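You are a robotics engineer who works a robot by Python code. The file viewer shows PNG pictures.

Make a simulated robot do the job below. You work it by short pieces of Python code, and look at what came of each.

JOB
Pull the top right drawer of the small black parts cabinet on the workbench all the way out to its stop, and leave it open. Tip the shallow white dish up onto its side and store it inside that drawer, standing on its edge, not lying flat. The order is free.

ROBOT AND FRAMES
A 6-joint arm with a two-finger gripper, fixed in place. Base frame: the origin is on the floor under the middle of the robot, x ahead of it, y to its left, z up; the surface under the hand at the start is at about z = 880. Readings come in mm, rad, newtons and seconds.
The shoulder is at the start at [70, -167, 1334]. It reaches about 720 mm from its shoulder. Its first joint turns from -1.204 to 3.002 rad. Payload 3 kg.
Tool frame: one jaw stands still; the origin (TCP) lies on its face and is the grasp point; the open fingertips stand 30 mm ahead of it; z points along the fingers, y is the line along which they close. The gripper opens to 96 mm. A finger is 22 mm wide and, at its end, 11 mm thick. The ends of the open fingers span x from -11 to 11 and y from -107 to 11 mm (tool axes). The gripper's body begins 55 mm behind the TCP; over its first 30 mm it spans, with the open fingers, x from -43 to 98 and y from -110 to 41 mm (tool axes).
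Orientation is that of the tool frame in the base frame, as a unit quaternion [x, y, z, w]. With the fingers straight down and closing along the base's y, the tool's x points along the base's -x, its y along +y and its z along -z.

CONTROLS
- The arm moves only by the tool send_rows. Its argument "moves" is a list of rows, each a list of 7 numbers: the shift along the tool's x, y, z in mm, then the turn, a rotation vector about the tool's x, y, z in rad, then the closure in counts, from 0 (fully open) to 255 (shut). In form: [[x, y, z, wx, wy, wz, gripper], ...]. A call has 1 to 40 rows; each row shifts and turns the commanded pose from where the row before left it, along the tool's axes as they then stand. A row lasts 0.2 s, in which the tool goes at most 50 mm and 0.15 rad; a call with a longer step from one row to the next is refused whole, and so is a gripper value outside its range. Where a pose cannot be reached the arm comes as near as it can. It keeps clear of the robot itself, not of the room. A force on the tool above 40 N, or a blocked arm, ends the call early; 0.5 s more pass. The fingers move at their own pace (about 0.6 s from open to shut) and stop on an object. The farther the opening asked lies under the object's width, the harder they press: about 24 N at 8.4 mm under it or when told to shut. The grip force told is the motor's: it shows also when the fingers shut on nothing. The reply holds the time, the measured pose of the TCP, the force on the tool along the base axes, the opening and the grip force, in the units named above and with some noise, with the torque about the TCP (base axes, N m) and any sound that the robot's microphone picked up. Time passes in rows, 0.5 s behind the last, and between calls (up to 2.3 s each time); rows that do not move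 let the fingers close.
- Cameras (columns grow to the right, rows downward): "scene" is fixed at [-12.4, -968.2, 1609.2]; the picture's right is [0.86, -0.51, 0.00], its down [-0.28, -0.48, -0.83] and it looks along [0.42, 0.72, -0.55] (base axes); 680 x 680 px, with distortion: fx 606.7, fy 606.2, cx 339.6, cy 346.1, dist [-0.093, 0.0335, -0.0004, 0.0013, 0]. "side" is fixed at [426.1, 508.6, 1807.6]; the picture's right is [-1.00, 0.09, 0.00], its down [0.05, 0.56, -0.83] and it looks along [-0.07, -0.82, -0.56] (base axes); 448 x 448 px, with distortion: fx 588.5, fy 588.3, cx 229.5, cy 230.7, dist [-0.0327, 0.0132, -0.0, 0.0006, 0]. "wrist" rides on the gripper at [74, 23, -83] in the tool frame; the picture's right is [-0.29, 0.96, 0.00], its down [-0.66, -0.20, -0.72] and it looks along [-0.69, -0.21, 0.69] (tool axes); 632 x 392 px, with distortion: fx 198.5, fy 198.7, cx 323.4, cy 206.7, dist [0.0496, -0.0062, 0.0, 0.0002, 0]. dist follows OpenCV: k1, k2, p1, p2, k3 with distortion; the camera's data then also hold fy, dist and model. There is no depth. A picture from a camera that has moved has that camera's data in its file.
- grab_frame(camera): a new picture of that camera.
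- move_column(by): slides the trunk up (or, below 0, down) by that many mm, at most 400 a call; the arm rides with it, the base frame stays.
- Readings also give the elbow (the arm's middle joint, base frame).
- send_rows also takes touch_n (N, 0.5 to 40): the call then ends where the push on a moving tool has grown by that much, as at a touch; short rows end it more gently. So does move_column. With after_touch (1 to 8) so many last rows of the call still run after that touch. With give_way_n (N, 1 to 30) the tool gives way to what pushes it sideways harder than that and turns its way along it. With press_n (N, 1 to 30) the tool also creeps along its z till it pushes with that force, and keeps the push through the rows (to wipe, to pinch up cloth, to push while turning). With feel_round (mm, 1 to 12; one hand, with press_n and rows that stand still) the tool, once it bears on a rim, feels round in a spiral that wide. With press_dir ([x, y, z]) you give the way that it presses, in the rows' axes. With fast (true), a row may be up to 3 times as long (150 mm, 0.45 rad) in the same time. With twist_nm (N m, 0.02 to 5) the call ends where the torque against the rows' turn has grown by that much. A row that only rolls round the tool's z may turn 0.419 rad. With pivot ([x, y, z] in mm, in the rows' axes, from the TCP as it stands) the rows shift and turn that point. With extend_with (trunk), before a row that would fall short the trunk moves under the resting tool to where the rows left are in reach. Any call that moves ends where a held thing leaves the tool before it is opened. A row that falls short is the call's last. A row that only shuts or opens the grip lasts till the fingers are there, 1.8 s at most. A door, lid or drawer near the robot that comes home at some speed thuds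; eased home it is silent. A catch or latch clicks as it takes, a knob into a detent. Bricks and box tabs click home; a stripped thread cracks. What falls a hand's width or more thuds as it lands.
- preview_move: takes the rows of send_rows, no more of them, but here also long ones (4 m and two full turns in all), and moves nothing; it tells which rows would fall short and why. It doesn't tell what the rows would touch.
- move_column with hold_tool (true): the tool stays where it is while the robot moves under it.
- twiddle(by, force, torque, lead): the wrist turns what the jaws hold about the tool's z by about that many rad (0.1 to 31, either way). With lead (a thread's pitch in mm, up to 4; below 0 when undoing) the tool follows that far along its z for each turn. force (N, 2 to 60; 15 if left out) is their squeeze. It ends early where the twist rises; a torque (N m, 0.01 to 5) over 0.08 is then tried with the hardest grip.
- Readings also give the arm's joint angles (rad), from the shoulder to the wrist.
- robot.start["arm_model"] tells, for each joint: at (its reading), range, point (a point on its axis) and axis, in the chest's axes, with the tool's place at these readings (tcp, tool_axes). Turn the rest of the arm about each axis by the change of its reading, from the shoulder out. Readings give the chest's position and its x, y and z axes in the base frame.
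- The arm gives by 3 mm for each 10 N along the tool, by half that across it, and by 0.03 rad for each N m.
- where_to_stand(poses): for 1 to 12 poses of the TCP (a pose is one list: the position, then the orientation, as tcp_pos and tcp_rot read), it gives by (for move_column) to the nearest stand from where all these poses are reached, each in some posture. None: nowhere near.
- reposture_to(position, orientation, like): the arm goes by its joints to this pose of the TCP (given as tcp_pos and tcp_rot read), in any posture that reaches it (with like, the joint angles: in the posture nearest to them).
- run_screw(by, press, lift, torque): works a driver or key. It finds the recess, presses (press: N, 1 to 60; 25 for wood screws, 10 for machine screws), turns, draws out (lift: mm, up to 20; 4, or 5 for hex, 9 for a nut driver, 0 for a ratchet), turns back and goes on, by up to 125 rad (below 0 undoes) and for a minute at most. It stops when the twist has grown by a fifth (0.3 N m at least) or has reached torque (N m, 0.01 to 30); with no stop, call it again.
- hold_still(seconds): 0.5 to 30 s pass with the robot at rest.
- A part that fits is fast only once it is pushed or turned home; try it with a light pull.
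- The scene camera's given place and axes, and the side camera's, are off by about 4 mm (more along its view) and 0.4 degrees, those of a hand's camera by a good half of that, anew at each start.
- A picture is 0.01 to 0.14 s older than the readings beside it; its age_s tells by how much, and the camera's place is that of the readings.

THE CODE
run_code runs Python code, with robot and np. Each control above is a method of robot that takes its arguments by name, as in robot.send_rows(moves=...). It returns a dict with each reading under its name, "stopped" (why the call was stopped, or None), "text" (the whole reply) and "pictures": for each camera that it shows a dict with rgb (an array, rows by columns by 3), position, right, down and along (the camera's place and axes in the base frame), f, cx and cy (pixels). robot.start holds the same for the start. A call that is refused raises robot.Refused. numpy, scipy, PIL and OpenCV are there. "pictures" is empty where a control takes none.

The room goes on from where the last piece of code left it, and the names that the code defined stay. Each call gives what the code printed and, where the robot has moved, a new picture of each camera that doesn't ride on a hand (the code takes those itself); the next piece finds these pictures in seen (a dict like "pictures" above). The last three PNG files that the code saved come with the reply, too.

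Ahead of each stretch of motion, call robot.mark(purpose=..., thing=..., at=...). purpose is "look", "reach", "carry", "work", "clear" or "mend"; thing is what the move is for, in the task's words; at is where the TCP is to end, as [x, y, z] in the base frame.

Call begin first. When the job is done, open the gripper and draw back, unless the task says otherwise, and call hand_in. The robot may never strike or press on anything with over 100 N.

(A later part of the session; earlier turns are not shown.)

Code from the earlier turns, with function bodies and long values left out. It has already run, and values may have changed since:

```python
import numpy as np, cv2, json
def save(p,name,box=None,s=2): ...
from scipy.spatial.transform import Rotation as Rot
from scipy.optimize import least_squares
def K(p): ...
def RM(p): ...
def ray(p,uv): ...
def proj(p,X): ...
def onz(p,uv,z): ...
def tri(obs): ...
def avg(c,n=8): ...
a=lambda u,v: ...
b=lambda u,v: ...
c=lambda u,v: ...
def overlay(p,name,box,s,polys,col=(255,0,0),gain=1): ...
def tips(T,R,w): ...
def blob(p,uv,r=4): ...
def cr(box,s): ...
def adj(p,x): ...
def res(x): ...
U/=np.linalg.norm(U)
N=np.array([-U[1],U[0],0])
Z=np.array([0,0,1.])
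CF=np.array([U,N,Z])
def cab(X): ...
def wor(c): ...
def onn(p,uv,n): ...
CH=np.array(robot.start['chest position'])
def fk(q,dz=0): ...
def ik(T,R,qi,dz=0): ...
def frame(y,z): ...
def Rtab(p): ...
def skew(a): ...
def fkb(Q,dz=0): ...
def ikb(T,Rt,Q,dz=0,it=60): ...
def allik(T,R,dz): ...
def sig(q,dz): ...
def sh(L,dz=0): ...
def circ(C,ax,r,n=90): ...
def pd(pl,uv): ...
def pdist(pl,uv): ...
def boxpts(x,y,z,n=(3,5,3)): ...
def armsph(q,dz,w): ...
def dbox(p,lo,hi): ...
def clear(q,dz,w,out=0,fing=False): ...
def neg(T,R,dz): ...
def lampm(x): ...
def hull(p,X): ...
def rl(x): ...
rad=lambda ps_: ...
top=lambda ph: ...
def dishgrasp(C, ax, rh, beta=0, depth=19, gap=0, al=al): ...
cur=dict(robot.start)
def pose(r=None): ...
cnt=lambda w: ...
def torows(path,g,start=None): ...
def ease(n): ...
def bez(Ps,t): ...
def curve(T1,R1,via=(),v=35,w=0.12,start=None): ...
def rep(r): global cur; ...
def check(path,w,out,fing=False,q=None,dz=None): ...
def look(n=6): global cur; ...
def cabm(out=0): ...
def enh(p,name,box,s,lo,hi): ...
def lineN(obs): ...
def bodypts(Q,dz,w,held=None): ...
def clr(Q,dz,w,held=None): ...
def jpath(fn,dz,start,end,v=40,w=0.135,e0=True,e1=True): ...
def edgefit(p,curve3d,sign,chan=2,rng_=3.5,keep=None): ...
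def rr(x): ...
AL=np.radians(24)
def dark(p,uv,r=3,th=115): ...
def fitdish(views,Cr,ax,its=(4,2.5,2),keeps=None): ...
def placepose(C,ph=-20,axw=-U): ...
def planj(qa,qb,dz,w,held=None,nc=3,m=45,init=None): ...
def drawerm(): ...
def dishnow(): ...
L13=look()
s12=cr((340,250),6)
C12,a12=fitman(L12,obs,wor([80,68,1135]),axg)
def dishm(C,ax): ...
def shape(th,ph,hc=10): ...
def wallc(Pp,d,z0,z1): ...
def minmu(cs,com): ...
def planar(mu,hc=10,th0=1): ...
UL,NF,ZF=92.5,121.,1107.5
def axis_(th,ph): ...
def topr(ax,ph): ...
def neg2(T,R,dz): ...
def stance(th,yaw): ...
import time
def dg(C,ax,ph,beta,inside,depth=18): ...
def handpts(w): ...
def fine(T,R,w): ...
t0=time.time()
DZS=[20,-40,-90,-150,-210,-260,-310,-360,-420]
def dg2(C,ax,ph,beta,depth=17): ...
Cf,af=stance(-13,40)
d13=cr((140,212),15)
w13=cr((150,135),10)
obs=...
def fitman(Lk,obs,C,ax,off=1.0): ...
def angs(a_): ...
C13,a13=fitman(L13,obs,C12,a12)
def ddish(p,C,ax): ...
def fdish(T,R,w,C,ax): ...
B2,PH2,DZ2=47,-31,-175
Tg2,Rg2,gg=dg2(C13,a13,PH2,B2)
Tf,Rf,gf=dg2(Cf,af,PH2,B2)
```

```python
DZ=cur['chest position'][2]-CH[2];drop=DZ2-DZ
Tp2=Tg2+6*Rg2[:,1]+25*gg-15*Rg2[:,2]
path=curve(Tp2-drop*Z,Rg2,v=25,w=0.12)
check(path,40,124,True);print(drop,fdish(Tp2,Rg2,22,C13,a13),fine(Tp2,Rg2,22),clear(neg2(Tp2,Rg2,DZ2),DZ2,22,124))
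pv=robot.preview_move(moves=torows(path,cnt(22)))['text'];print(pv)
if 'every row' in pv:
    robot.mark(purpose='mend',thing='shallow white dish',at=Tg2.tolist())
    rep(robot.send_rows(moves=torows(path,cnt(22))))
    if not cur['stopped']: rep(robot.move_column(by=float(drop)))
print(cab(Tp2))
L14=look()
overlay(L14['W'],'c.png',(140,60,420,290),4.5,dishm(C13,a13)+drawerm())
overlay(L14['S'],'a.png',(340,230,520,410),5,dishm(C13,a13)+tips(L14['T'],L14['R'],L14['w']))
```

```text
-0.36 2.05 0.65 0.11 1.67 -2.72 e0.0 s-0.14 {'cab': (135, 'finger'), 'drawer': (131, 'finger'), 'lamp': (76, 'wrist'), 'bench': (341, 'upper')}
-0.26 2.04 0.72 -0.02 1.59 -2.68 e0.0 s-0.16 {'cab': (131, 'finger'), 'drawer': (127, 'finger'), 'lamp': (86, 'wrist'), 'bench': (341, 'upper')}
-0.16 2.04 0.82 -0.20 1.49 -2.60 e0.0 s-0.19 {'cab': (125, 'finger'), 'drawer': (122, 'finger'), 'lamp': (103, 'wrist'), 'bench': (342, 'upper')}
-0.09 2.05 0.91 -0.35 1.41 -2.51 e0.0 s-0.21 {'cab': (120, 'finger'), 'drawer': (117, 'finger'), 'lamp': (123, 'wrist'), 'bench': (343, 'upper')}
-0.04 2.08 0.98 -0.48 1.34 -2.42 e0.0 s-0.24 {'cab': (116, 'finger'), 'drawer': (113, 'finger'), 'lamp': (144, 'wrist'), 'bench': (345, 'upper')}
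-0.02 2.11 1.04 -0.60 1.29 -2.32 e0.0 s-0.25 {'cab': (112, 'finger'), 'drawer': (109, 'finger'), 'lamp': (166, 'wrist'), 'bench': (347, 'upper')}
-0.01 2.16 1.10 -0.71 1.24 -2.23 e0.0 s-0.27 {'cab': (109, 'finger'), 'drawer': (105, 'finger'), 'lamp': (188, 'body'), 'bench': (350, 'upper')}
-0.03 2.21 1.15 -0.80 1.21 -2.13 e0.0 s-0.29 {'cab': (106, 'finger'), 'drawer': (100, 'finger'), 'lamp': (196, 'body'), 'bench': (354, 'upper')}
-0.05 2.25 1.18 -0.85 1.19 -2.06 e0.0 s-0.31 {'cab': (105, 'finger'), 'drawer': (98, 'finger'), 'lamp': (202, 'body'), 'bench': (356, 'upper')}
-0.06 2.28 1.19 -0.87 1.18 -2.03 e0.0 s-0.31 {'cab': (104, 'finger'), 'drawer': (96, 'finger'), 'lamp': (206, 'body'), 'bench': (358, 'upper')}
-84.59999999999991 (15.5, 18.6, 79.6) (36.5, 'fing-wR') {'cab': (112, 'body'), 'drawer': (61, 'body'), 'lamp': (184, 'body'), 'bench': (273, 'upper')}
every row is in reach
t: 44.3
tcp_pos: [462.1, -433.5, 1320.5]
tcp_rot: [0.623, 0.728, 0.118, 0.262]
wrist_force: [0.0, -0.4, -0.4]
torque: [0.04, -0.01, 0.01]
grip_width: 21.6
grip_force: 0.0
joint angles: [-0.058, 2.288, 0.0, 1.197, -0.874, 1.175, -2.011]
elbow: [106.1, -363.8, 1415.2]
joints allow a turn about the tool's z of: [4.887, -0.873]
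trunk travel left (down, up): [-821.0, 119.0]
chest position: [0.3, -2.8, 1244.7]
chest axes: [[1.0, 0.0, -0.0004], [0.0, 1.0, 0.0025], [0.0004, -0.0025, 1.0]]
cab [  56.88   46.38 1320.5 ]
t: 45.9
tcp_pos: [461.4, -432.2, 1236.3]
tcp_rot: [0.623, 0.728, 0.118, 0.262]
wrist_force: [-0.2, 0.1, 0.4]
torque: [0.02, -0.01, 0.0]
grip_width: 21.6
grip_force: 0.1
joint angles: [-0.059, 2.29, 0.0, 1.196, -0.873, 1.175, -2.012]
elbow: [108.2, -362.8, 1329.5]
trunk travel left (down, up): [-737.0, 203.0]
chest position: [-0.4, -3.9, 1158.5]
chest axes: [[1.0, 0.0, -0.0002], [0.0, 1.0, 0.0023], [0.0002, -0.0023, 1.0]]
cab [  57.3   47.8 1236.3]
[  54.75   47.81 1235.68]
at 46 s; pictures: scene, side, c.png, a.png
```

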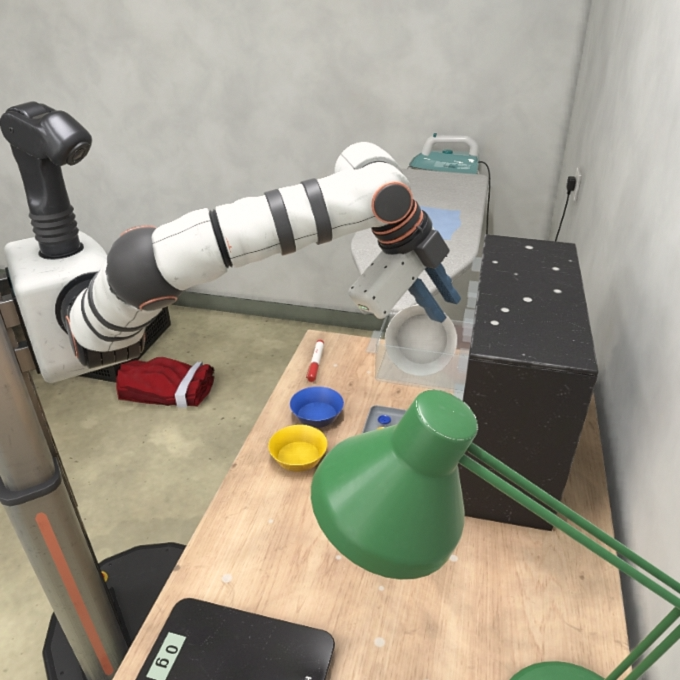

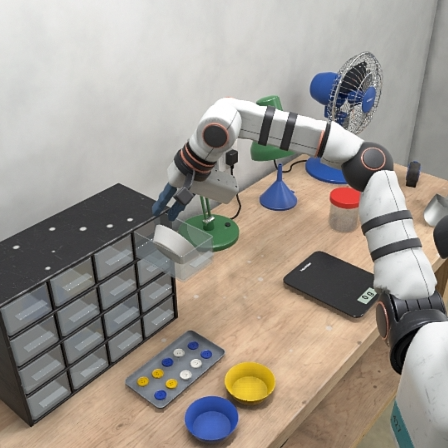

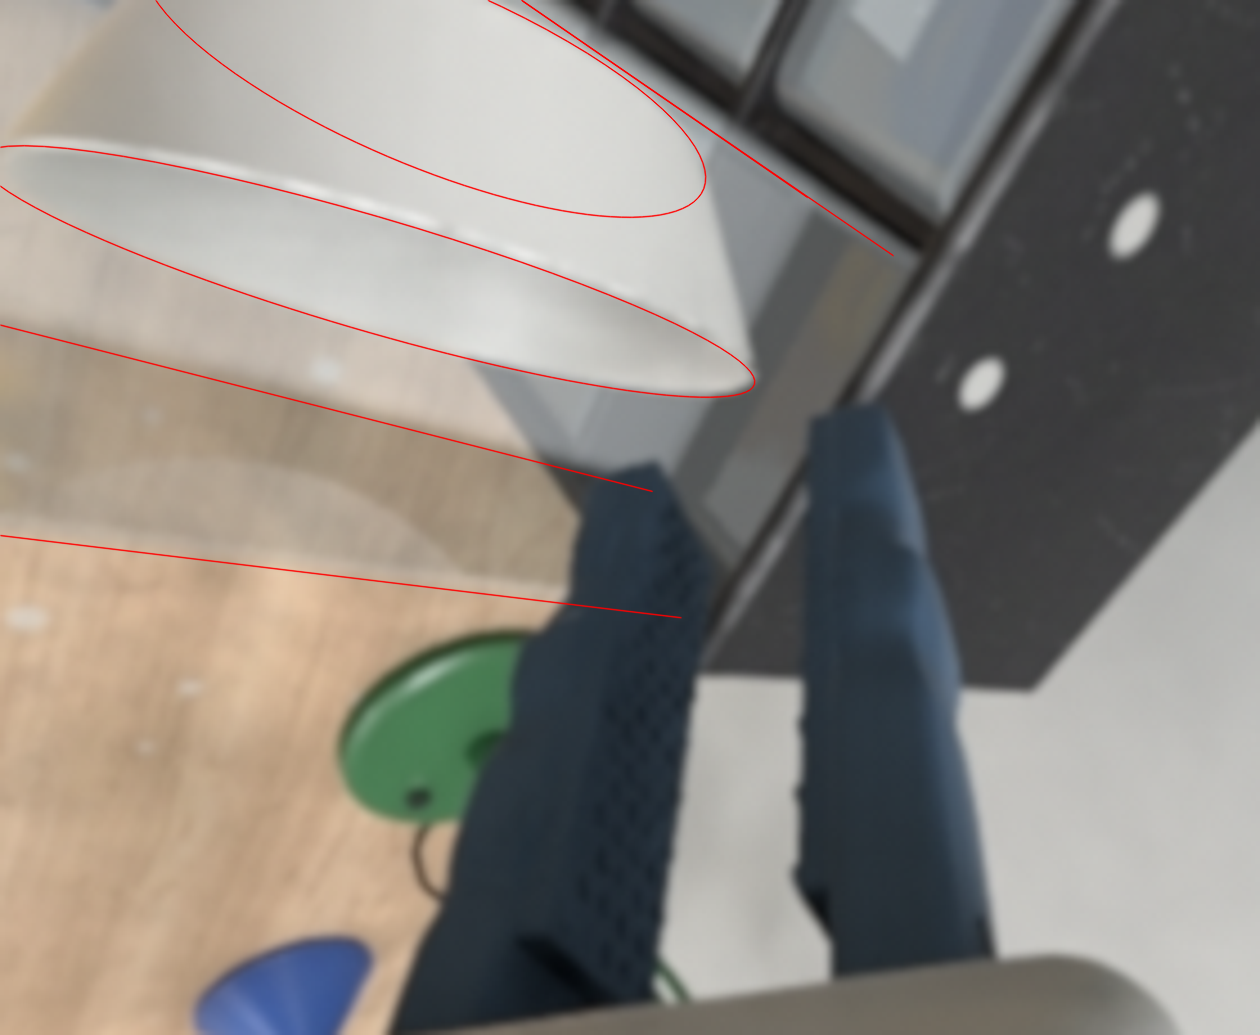

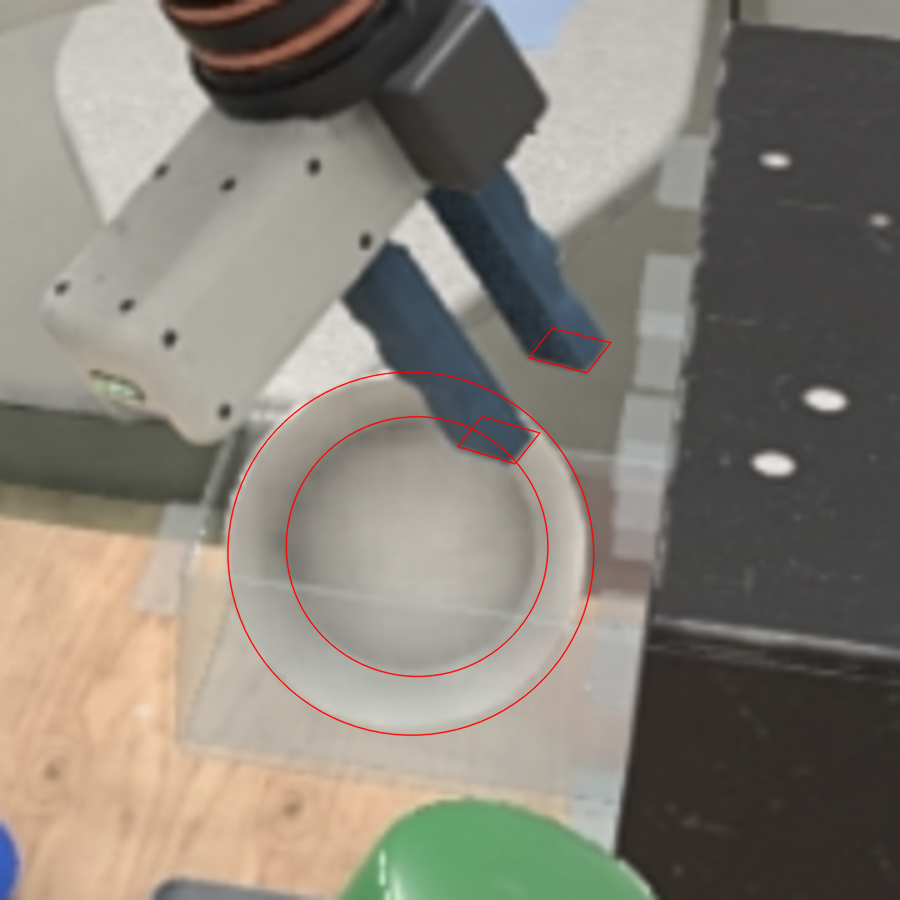

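```python
back=25*gg-15*Rg2[:,2]
path=[(Tg2+f_*back+u*Rg2[:,1],Rg2) for f_,u in [(.82,7),(.55,6),(.3,4.8),(.12,3.2),(.03,1.8),(0,0.6)]]
rep(robot.send_rows(moves=torows(path,cnt(22))+[[0,0,0,0,0,0,255]]));print(cab(Tg2),CF@cur['wrist_force'])
L15=look()
overlay(L15['W'],'c.png',(80,20,400,270),4,dishm(C13,a13)+drawerm())
overlay(L15['S'],'a.png',(360,270,490,400),8,dishm(C13,a13))
overlay(L15['D'],'b.png',(130,190,220,285),11,dishm(C13,a13))
```

```text
t: 48.3
tcp_pos: [470.6, -423.8, 1200.9]
tcp_rot: [0.619, 0.731, 0.12, 0.261]
wrist_force: [0.3, 0.9, 0.4]
torque: [0.03, 0.03, -0.02]
grip_width: 5.6
grip_force: 23.1
joint angles: [-0.07, 2.243, 0.0, 1.297, -0.939, 1.091, -1.941]
elbow: [107.3, -372.9, 1319.9]
joints allow a turn about the tool's z of: [4.887, -1.047]
trunk travel left (down, up): [-737.0, 203.0]
chest position: [-0.3, -4.2, 1158.5]
chest axes: [[1.0, 0.0, -0.0003], [0.0, 1.0, 0.0026], [0.0003, -0.0026, 1.0]]
cab [  69.75   47.26 1200.9 ]
[  70.27   48.98 1201.69] [0.85 0.43 0.4 ]
at 48 s; pictures: scene, side, c.png, a.png, b.png
```

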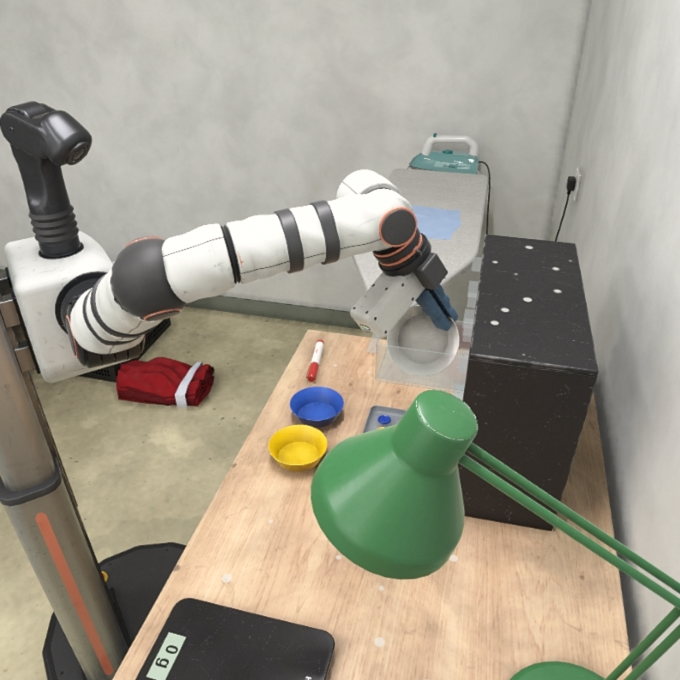

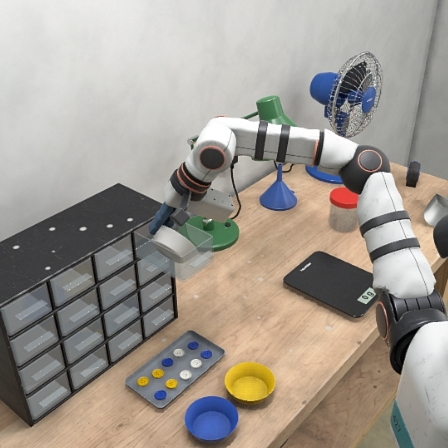

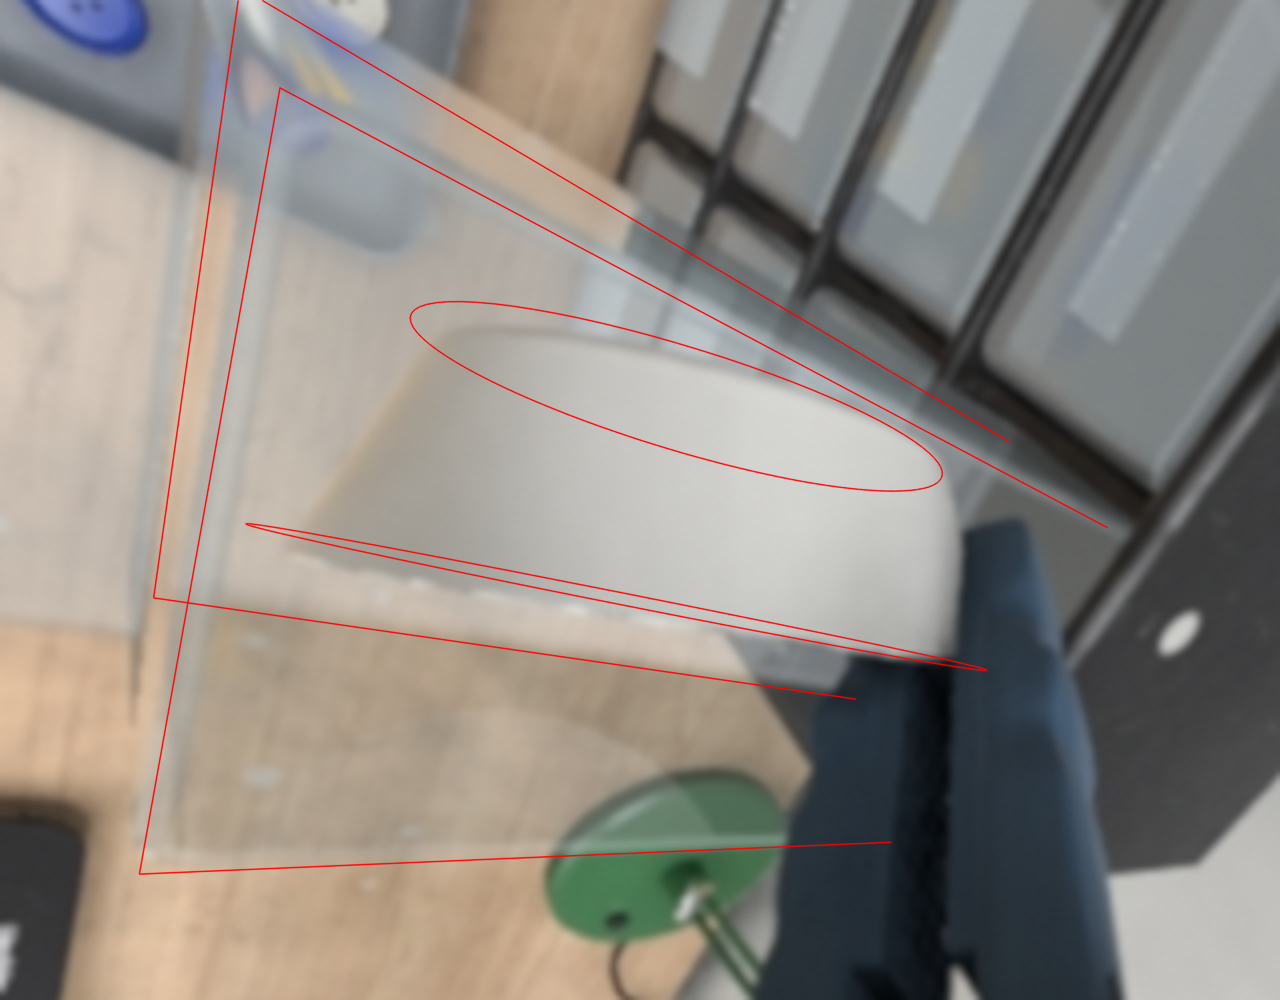

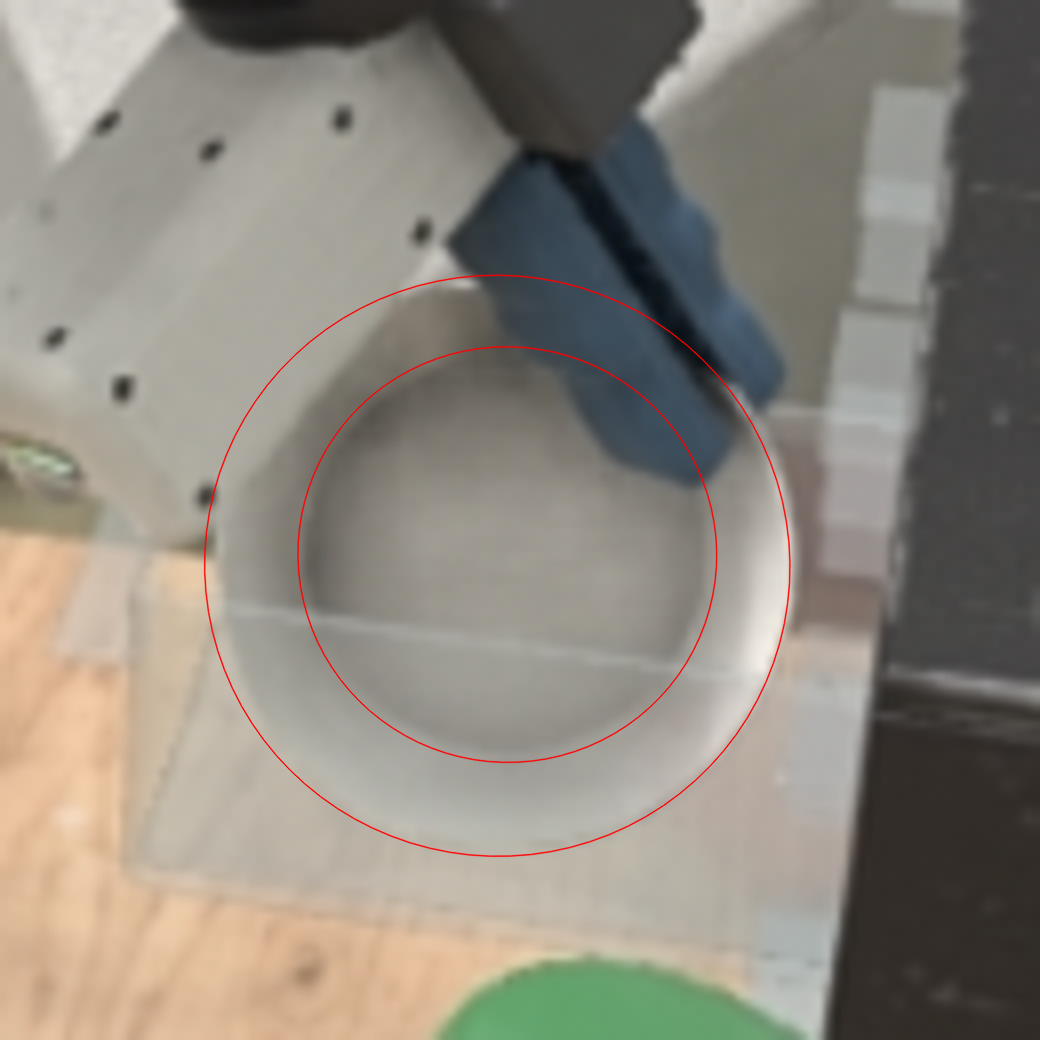

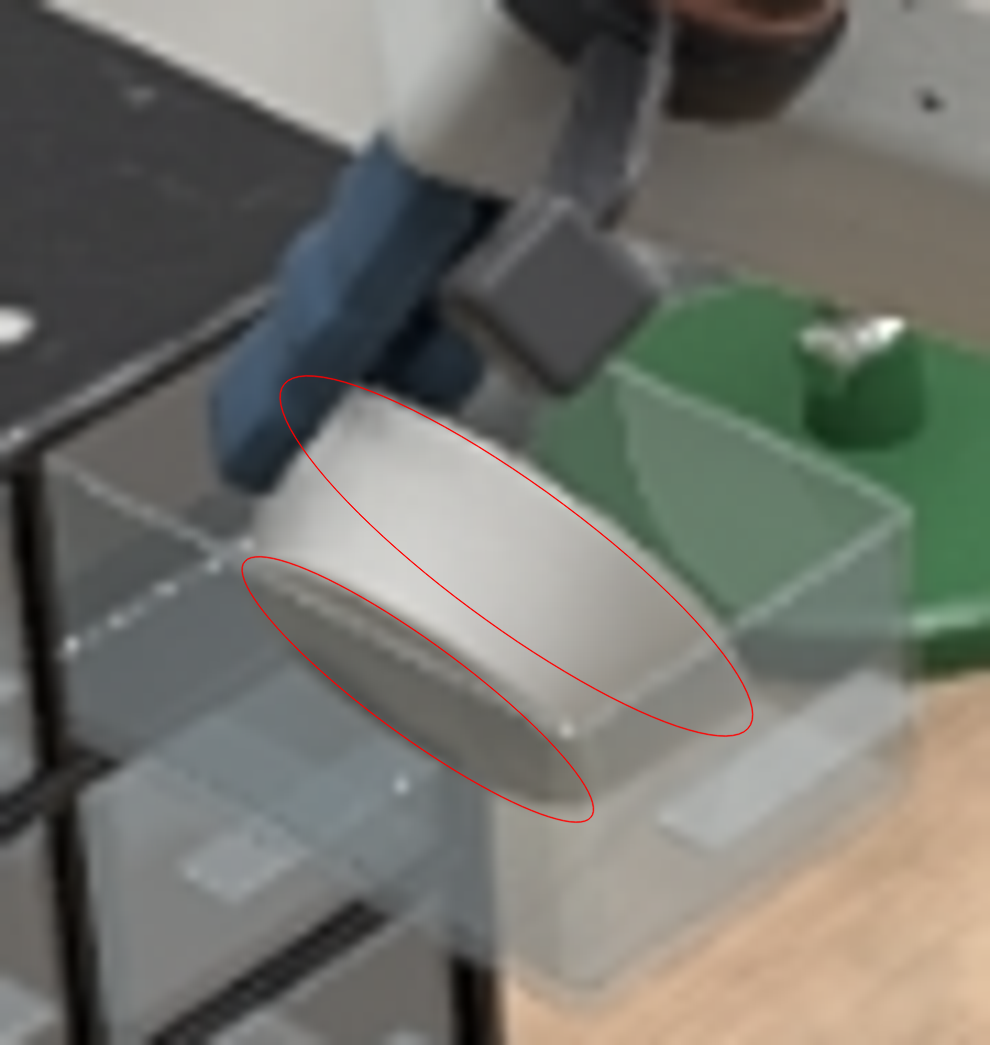

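```python
w15=cr((80,20),4);s15=cr((360,270),8);d15=cr((130,190),11)
def fitman(Lk,obs,C,ax,off=1.0):
    def rr(x):
        a_=Rot.from_rotvec(x[3:6]*1e-2).apply(ax);cc=dict(r=circ(x[:3]+29.3*a_,a_,50.3),i=circ(x[:3]+29.8*a_,a_,48.8),b=circ(x[:3],a_,37.1))
        of=dict(W=0,D=x[6:8],S=x[8:10]);H={}
        for k_,t_ in {o[:2] for o in obs}:
            H[k_,t_]=(hull(Lk[k_],cab(np.vstack([cc['r'][:-1],cc['b'][:-1]]))) if t_=='h' else proj(Lk[k_],cc[t_]))+of[k_]
        return np.r_[[pdist(H[k_,t_],uv)/0.4 for k_,t_,uv in obs],x[3:6]@ax,(x[6:10]-[.8,0,-1,-1])/off]
    s=least_squares(rr,np.r_[C,np.zeros(7)],loss='soft_l1');a_=Rot.from_rotvec(s.x[3:6]*1e-2).apply(ax)
    print('rms',round(np.std(s.fun),2),s.x[6:],'centre',cab(s.x[:3]),'lean,yaw',angs(a_));return s.x[:3],a_
obs=[('W','h',w15(*q)) for q in [(287,547),(340,475),(400,388),(445,335),(500,324),(600,334),(700,356),(800,388),(880,425),(940,475),(380,578),(500,602),(620,622),(740,640),(880,657)]]+\
[('S','r',s15(*q)) for q in [(440,283),(770,440),(797,560),(770,690),(690,795),(520,850),(370,820),(265,735),(217,600)]]+\
[('D','r',d15(*q)) for q in [(400,402),(500,458),(600,530),(700,612)]]+[('D','b',d15(*q)) for q in [(330,580),(420,632),(500,690),(320,668),(400,735),(480,780),(550,802)]]
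C15,a15=fitman(L15,obs,C13,a13)
hC=L15['R'].T@(C15-L15['T']);hA=L15['R'].T@a15;print(hC,hA,Rg2.T@(C13-Tg2),Rg2.T@a13)
def dframe(ax): up=topr(ax,0);return np.array([ax,np.cross(up,ax),up]).T
hF=L15['R'].T@dframe(a15)
def toolfor(C,ax,spin=0):
    R=Rot.from_rotvec(ax*np.radians(spin)).as_matrix()@dframe(ax)@hF.T;return C-R@hC,R
def gaps(C,ax):
    Pp=cab(np.vstack([circ(C+29.3*ax,ax,50.3,180)[:-1],circ(C,ax,37.2,180)[:-1]]))-[0,0,ZF]
    return np.array([UL-wallc(Pp,[1,0,0],-9,59)[0][0],NF-wallc(Pp,[0,1,0],-9,59)[0][1],wallc(Pp,[-1,0,0],-9,59)[0][0]-8.5,Pp[:,2].min()])
print('gaps L,F,R,floor',gaps(C15,a15),gaps(C13,a13))
DZ=cur['chest position'][2]-CH[2]
for yaw in [37,40]:
  for spin in [-6,0,6]:
    Cf,af=stance(-13,yaw);Tf,Rf=toolfor(Cf,af,spin);q=neg2(Tf,Rf,DZ);print(yaw,spin,gaps(Cf,af),(sh([q]),clear(q,DZ,6,124)['lamp']) if q is not None else None)
```

```text
rms 2.16 [ 0.27  0.87 -1.06  1.52] centre [  76.82   65.97 1143.34] lean,yaw [29.07  3.33]
[ 31.87 -31.85  41.03] [-0.69 -0.38 -0.62] [ 32.31 -34.22  43.75] [-0.67 -0.41 -0.62]
gaps L,F,R,floor [ 1.31  6.28 18.18  3.33] [ 1.35  3.42 18.69  0.33]
37 -6 [ 0.    0.    6.36 -0.  ] ('-0.51 2.02 0.77 0.14 1.58 -2.82 s-0.16', (45, 'wrist'))
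37 0 [ 0.    0.    6.36 -0.  ] ('-0.31 1.92 0.90 -0.01 1.45 -2.82 s-0.17', (36, 'wrist'))
37 6 [ 0.    0.    6.36 -0.  ] ('-0.11 1.79 1.00 -0.19 1.36 -2.80 s-0.15', (31, 'wrist'))
40 -6 [0.   0.   3.96 0.  ] ('-0.63 2.06 0.67 0.23 1.67 -2.87 s-0.14', (48, 'wrist'))
40 0 [0.   0.   3.96 0.  ] ('-0.42 1.97 0.84 0.09 1.53 -2.89 s-0.17', (38, 'wrist'))
40 6 [0.   0.   3.96 0.  ] ('-0.23 1.85 0.95 -0.05 1.42 -2.89 s-0.17', (32, 'wrist'))
at 48 s; pictures: none, as the robot has not moved
```

```python
def at_gaps(th,yaw,gL,gF,gZ):
    C_,a_=stance(th,max(yaw,0.01));g_=gaps(C_,a_);C_=C_+(gZ-g_[3])*Z;g_=gaps(C_,a_);return C_+(g_[0]-gL)*U+(g_[1]-gF)*N,a_
g0=gaps(C15,a15);t0_,y0_=angs(a15);path=[]
for s_ in ease(14):
    bump=np.sin(np.pi*s_**0.6)
    C_,a_=at_gaps(t0_+(-13-t0_)*s_,y0_+(38-y0_)*s_,g0[0]+(2.8-g0[0])*s_+7*bump,g0[1]+(4-g0[1])*s_+2*bump,g0[3]+(5-g0[3])*s_+3*bump)
    path.append(toolfor(C_,a_));print(gaps(C_,a_),cab(path[-1][0]),fine(*path[-1],6))
check(path,6,124)
pv=robot.preview_move(moves=torows(path,255))['text'];print(pv)
if 'every row' in pv and min(fine(*p_,6)[0] for p_ in path)>6:
    robot.mark(purpose='mend',thing='shallow white dish',at=toolfor(*stance(-13,38))[0].tolist())
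    rep(robot.send_rows(moves=torows(path,255)))
C,ax=dishnow();print(angs(ax),gaps(C,ax))
L16=look()
overlay(L16['W'],'c.png',(60,0,400,270),4,dishm(C,ax)+drawerm())
save(L16['W'],'a.png',(60,0,400,270),4)
overlay(L16['D'],'b.png',(130,190,220,285),11,dishm(C,ax))
```

```text
[ 3.85  6.93 17.02  4.45] [  67.18   46.9  1202.21] (12.0, 'fing-wL')
[ 5.98  7.39 16.73  5.42] [  64.16   46.99 1203.43] (14.6, 'fing-wL')
[ 7.7   7.65 17.24  6.24] [  60.8    47.46 1205.49] (18.0, 'fing-wL')
[ 8.54  7.67 17.79  6.68] [  57.97   48.07 1207.65] (21.2, 'fing-wL')
[ 8.79  7.52 17.82  6.88] [  55.3    48.75 1209.22] (24.1, 'fing-wL')
[ 8.64  7.25 17.21  6.9 ] [  52.81   49.46 1210.26] (26.3, 'fing-wL')
[ 8.19  6.89 15.96  6.79] [  50.53   50.15 1210.8 ] (28.2, 'fing-wL')
[ 7.52  6.48 14.2   6.59] [  48.49   50.8  1210.89] (29.8, 'fing-wL')
[ 6.69  6.01 12.09  6.32] [  46.69   50.06 1210.56] (30.9, 'fing-wL')
[5.77 5.52 9.73 6.01] [  45.09   48.95 1209.82] (31.8, 'fing-wL')
[4.79 5.02 7.4  5.68] [  43.73   47.8  1208.69] (32.5, 'fing-wL')
[3.79 4.51 5.21 5.34] [  42.68   46.61 1207.21] (31.4, 'fing-wR')
[3.13 4.17 3.82 5.11] [  42.16   45.79 1206.02] (29.8, 'fing-wR')
[2.8  4.   3.16 5.  ] [  41.96   45.37 1205.37] (28.5, 'body-cab')
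-0.06 2.22 1.28 -0.93 1.09 -1.98 e0.0 s-0.31 {'cab': (82, 'body'), 'drawer': (26, 'body'), 'lamp': (179, 'fore'), 'bench': (269, 'upper')}
-0.03 2.17 1.28 -0.92 1.09 -2.02 e0.0 s-0.30 {'cab': (79, 'body'), 'drawer': (28, 'body'), 'lamp': (166, 'fore'), 'bench': (266, 'upper')}
0.01 2.11 1.27 -0.89 1.11 -2.09 e0.0 s-0.28 {'cab': (76, 'body'), 'drawer': (30, 'body'), 'lamp': (150, 'fore'), 'bench': (262, 'upper')}
0.04 2.05 1.25 -0.86 1.12 -2.16 e0.0 s-0.26 {'cab': (73, 'body'), 'drawer': (34, 'body'), 'lamp': (134, 'fore'), 'bench': (258, 'upper')}
0.06 2.00 1.22 -0.81 1.14 -2.23 e0.0 s-0.24 {'cab': (70, 'body'), 'drawer': (36, 'body'), 'lamp': (119, 'fore'), 'bench': (254, 'upper')}
0.07 1.96 1.20 -0.76 1.17 -2.31 e0.0 s-0.23 {'cab': (66, 'body'), 'drawer': (38, 'body'), 'lamp': (105, 'fore'), 'bench': (251, 'upper')}
0.07 1.93 1.16 -0.69 1.20 -2.38 e0.0 s-0.21 {'cab': (62, 'body'), 'drawer': (39, 'body'), 'lamp': (91, 'fore'), 'bench': (249, 'upper')}
0.05 1.90 1.13 -0.61 1.23 -2.45 e0.0 s-0.20 {'cab': (58, 'body'), 'drawer': (41, 'body'), 'lamp': (79, 'fore'), 'bench': (247, 'upper')}
0.00 1.89 1.08 -0.51 1.26 -2.54 e0.0 s-0.20 {'cab': (52, 'body'), 'drawer': (42, 'body'), 'lamp': (66, 'wrist'), 'bench': (246, 'upper')}
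-0.07 1.90 1.03 -0.38 1.31 -2.62 e0.0 s-0.19 {'cab': (46, 'body'), 'drawer': (43, 'body'), 'lamp': (55, 'wrist'), 'bench': (247, 'upper')}
-0.16 1.91 0.97 -0.24 1.36 -2.71 e0.0 s-0.19 {'cab': (40, 'body'), 'drawer': (43, 'body'), 'lamp': (46, 'wrist'), 'bench': (247, 'upper')}
-0.27 1.93 0.91 -0.08 1.43 -2.79 e0.0 s-0.18 {'cab': (34, 'body'), 'drawer': (42, 'body'), 'lamp': (39, 'wrist'), 'bench': (248, 'upper')}
-0.35 1.95 0.86 0.02 1.48 -2.84 e0.0 s-0.17 {'cab': (30, 'body'), 'drawer': (40, 'body'), 'lamp': (36, 'wrist'), 'bench': (249, 'upper')}
-0.40 1.96 0.83 0.08 1.51 -2.86 e0.0 s-0.17 {'cab': (28, 'body'), 'drawer': (38, 'body'), 'lamp': (35, 'wrist'), 'bench': (249, 'upper')}
every row is in reach
t: 52.3
tcp_pos: [452.0, -445.8, 1206.1]
tcp_rot: [0.416, 0.745, 0.511, 0.105]
wrist_force: [0.0, -0.3, -0.4]
torque: [0.01, 0.02, 0.0]
grip_width: 5.6
grip_force: 23.4
joint angles: [-0.368, 1.955, 0.0, 0.855, 0.051, 1.499, -2.85]
elbow: [129.6, -409.5, 1239.1]
joints allow a turn about the tool's z of: [5.76, 0.0]
trunk travel left (down, up): [-737.0, 203.0]
chest position: [0.2, -4.9, 1158.7]
chest axes: [[1.0, 0.0, -0.0003], [0.0, 1.0, 0.0031], [0.0003, -0.0031, 1.0]]
cab [  41.05   44.79 1206.1 ]
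dish [  65.     86.72 1168.93] [-43.99 -34.34 -12.99] F [-0.21 -0.21 -0.4 ] M [0.02 0.01 0.  ]
[-13.11  37.98] [3.67 4.5  2.4  5.8 ]
at 52 s; pictures: scene, side, c.png, a.png, b.png
```

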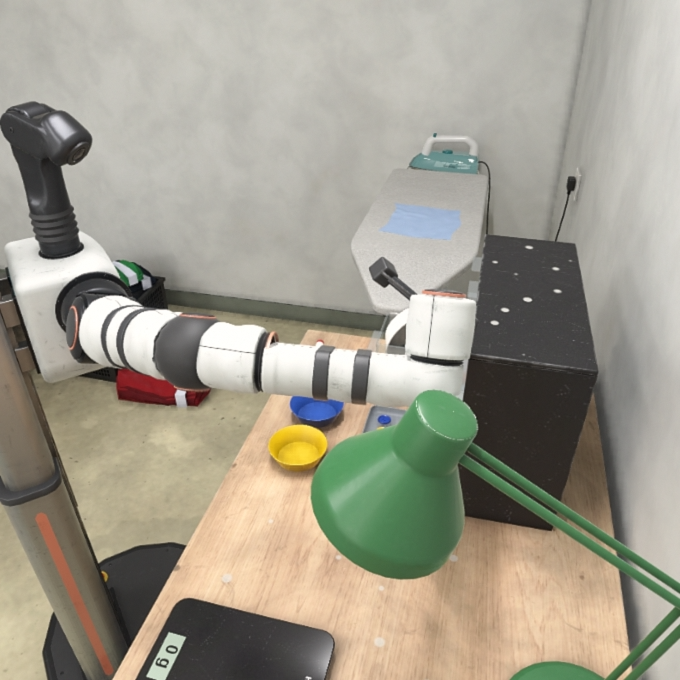

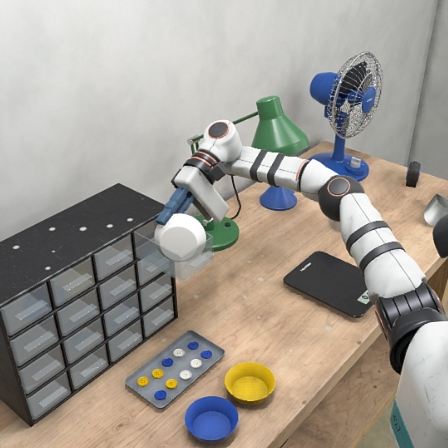

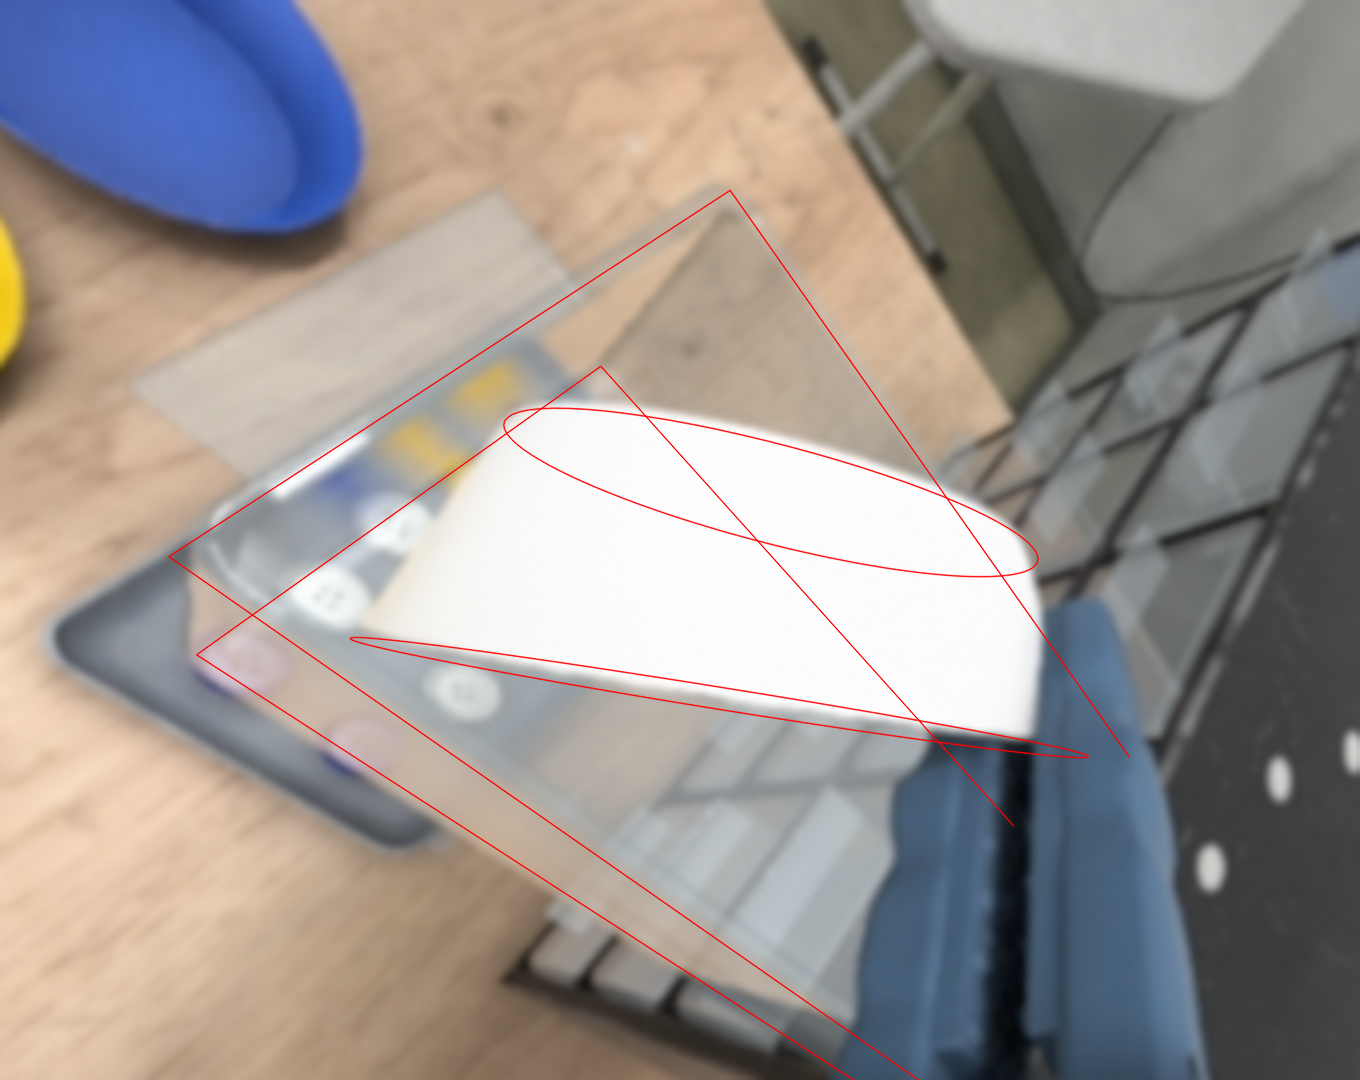

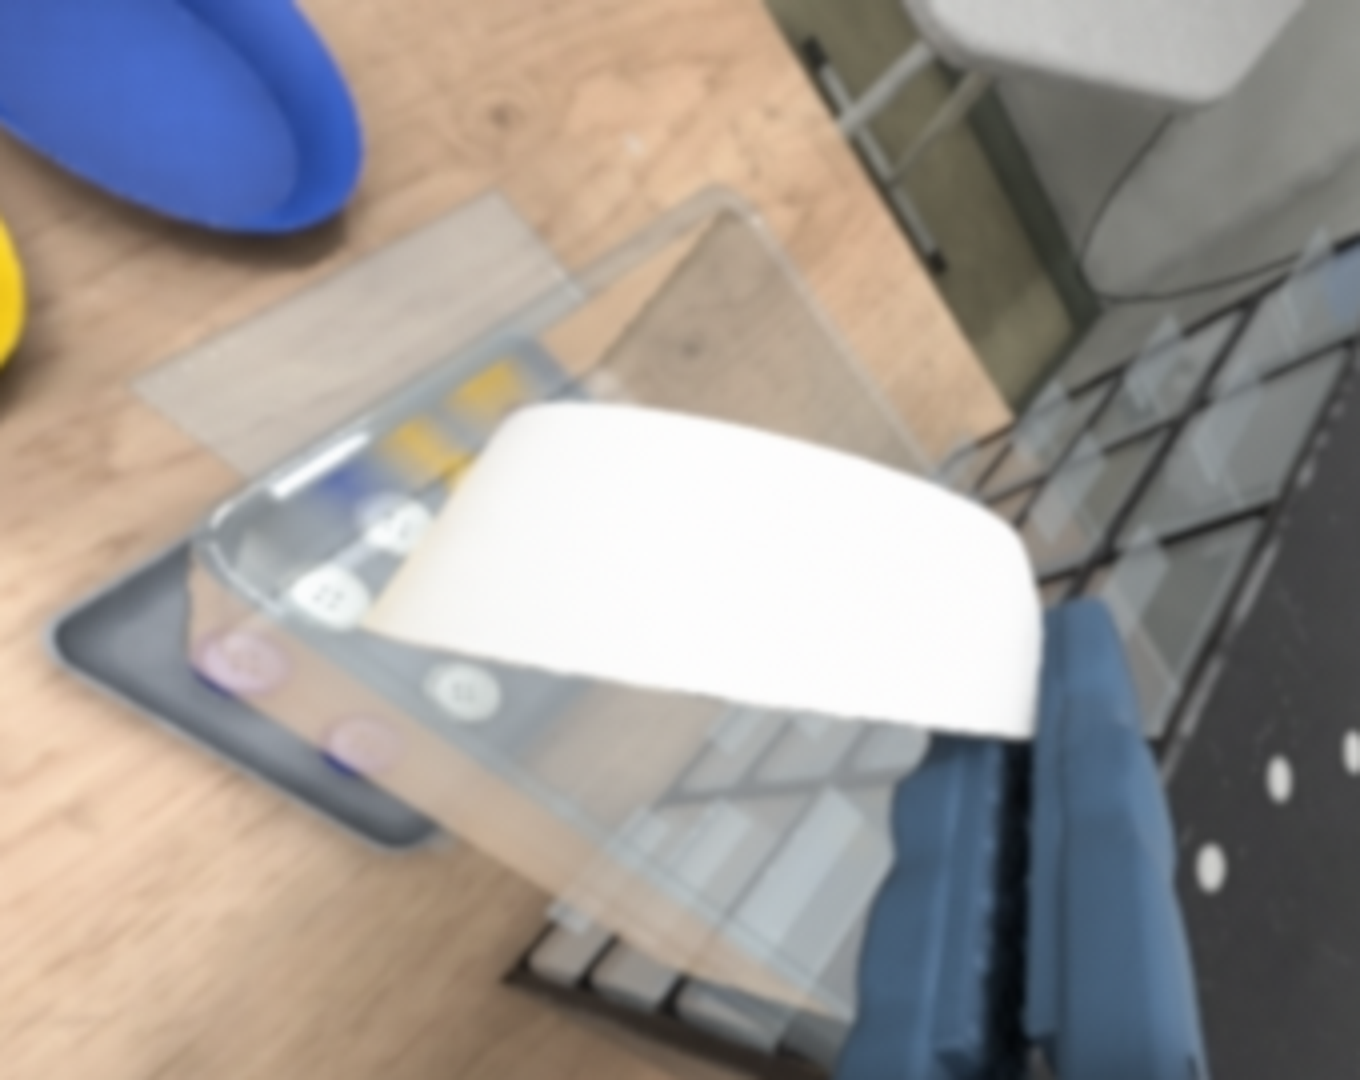

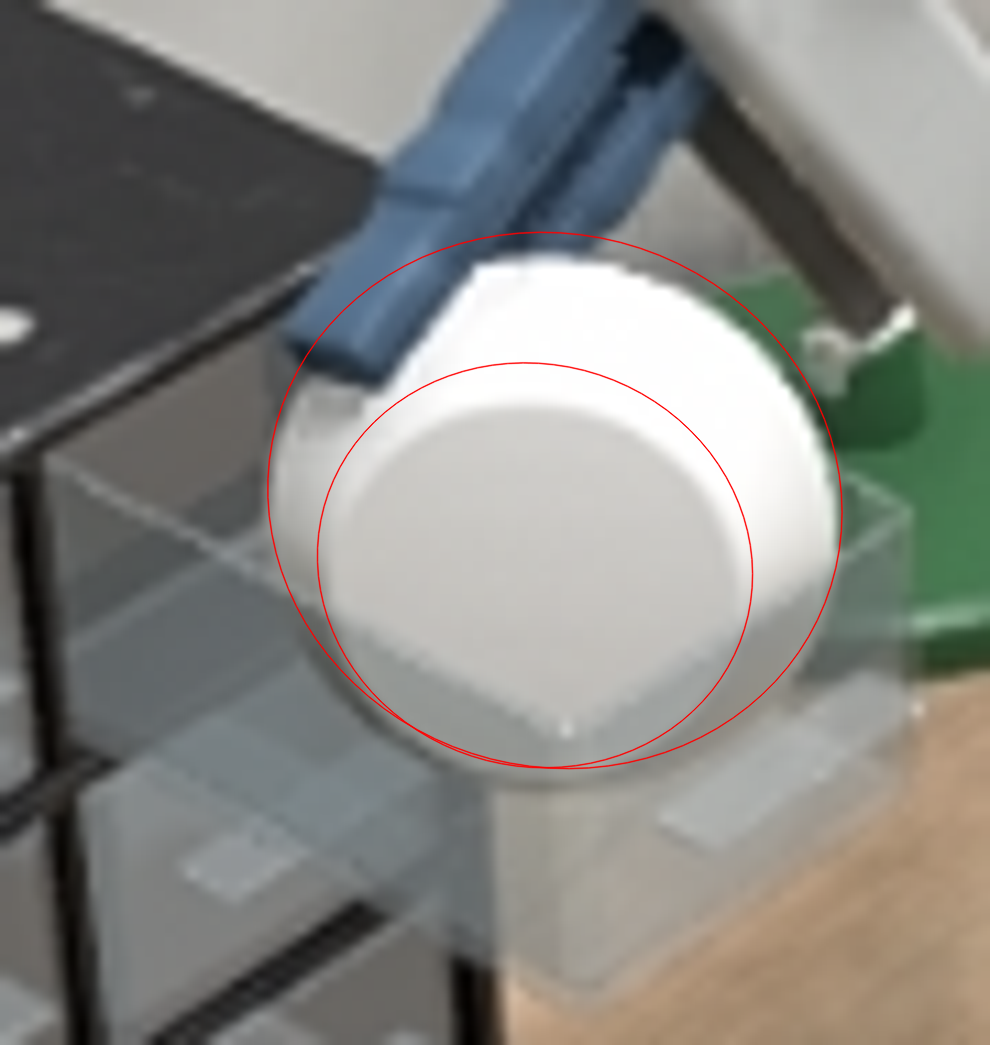

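```python
w16=cr((60,0),4)
obsW=[('W','h',w16(*q)) for q in [(362,622),(400,572),(450,500),(505,425),(560,404),(650,410),(750,427),(850,452),(950,492),(1005,522),(420,642),(540,667),(680,692),(820,715),(960,733)]]
obsD=[('D','r',d15(*q)) for q in [(550,255),(660,278),(760,345),(820,440),(838,530),(272,480),(285,590)]]+[('D','h',d15(*q)) for q in [(370,722),(460,775),(560,790),(680,765),(790,680)]]
for o_ in (obsW,obsW+obsD):
    C16,a16=fitman(L16,o_,C,ax);print(gaps(C16,a16))
overlay(L16['W'],'c.png',(120,60,350,220),6,dishm(C16,a16)+drawerm(),gain=0.9)
overlay(L16['S'],'a.png',(360,290,430,360),12,dishm(C16,a16))
overlay(L16['D'],'b.png',(130,190,220,285),11,dishm(C16,a16))
```

```text
rms 0.89 [ 0.8  0.  -1.  -1. ] centre [  66.14   86.71 1168.53] lean,yaw [-12.77  37.72]
[2.69 4.44 3.59 5.5 ]
rms 0.83 [ 0.31  1.36 -1.   -1.  ] centre [  66.43   86.82 1168.25] lean,yaw [-13.02  37.86]
[2.3  4.36 3.79 5.14]
at 52 s; pictures: c.png, a.png, b.png
```

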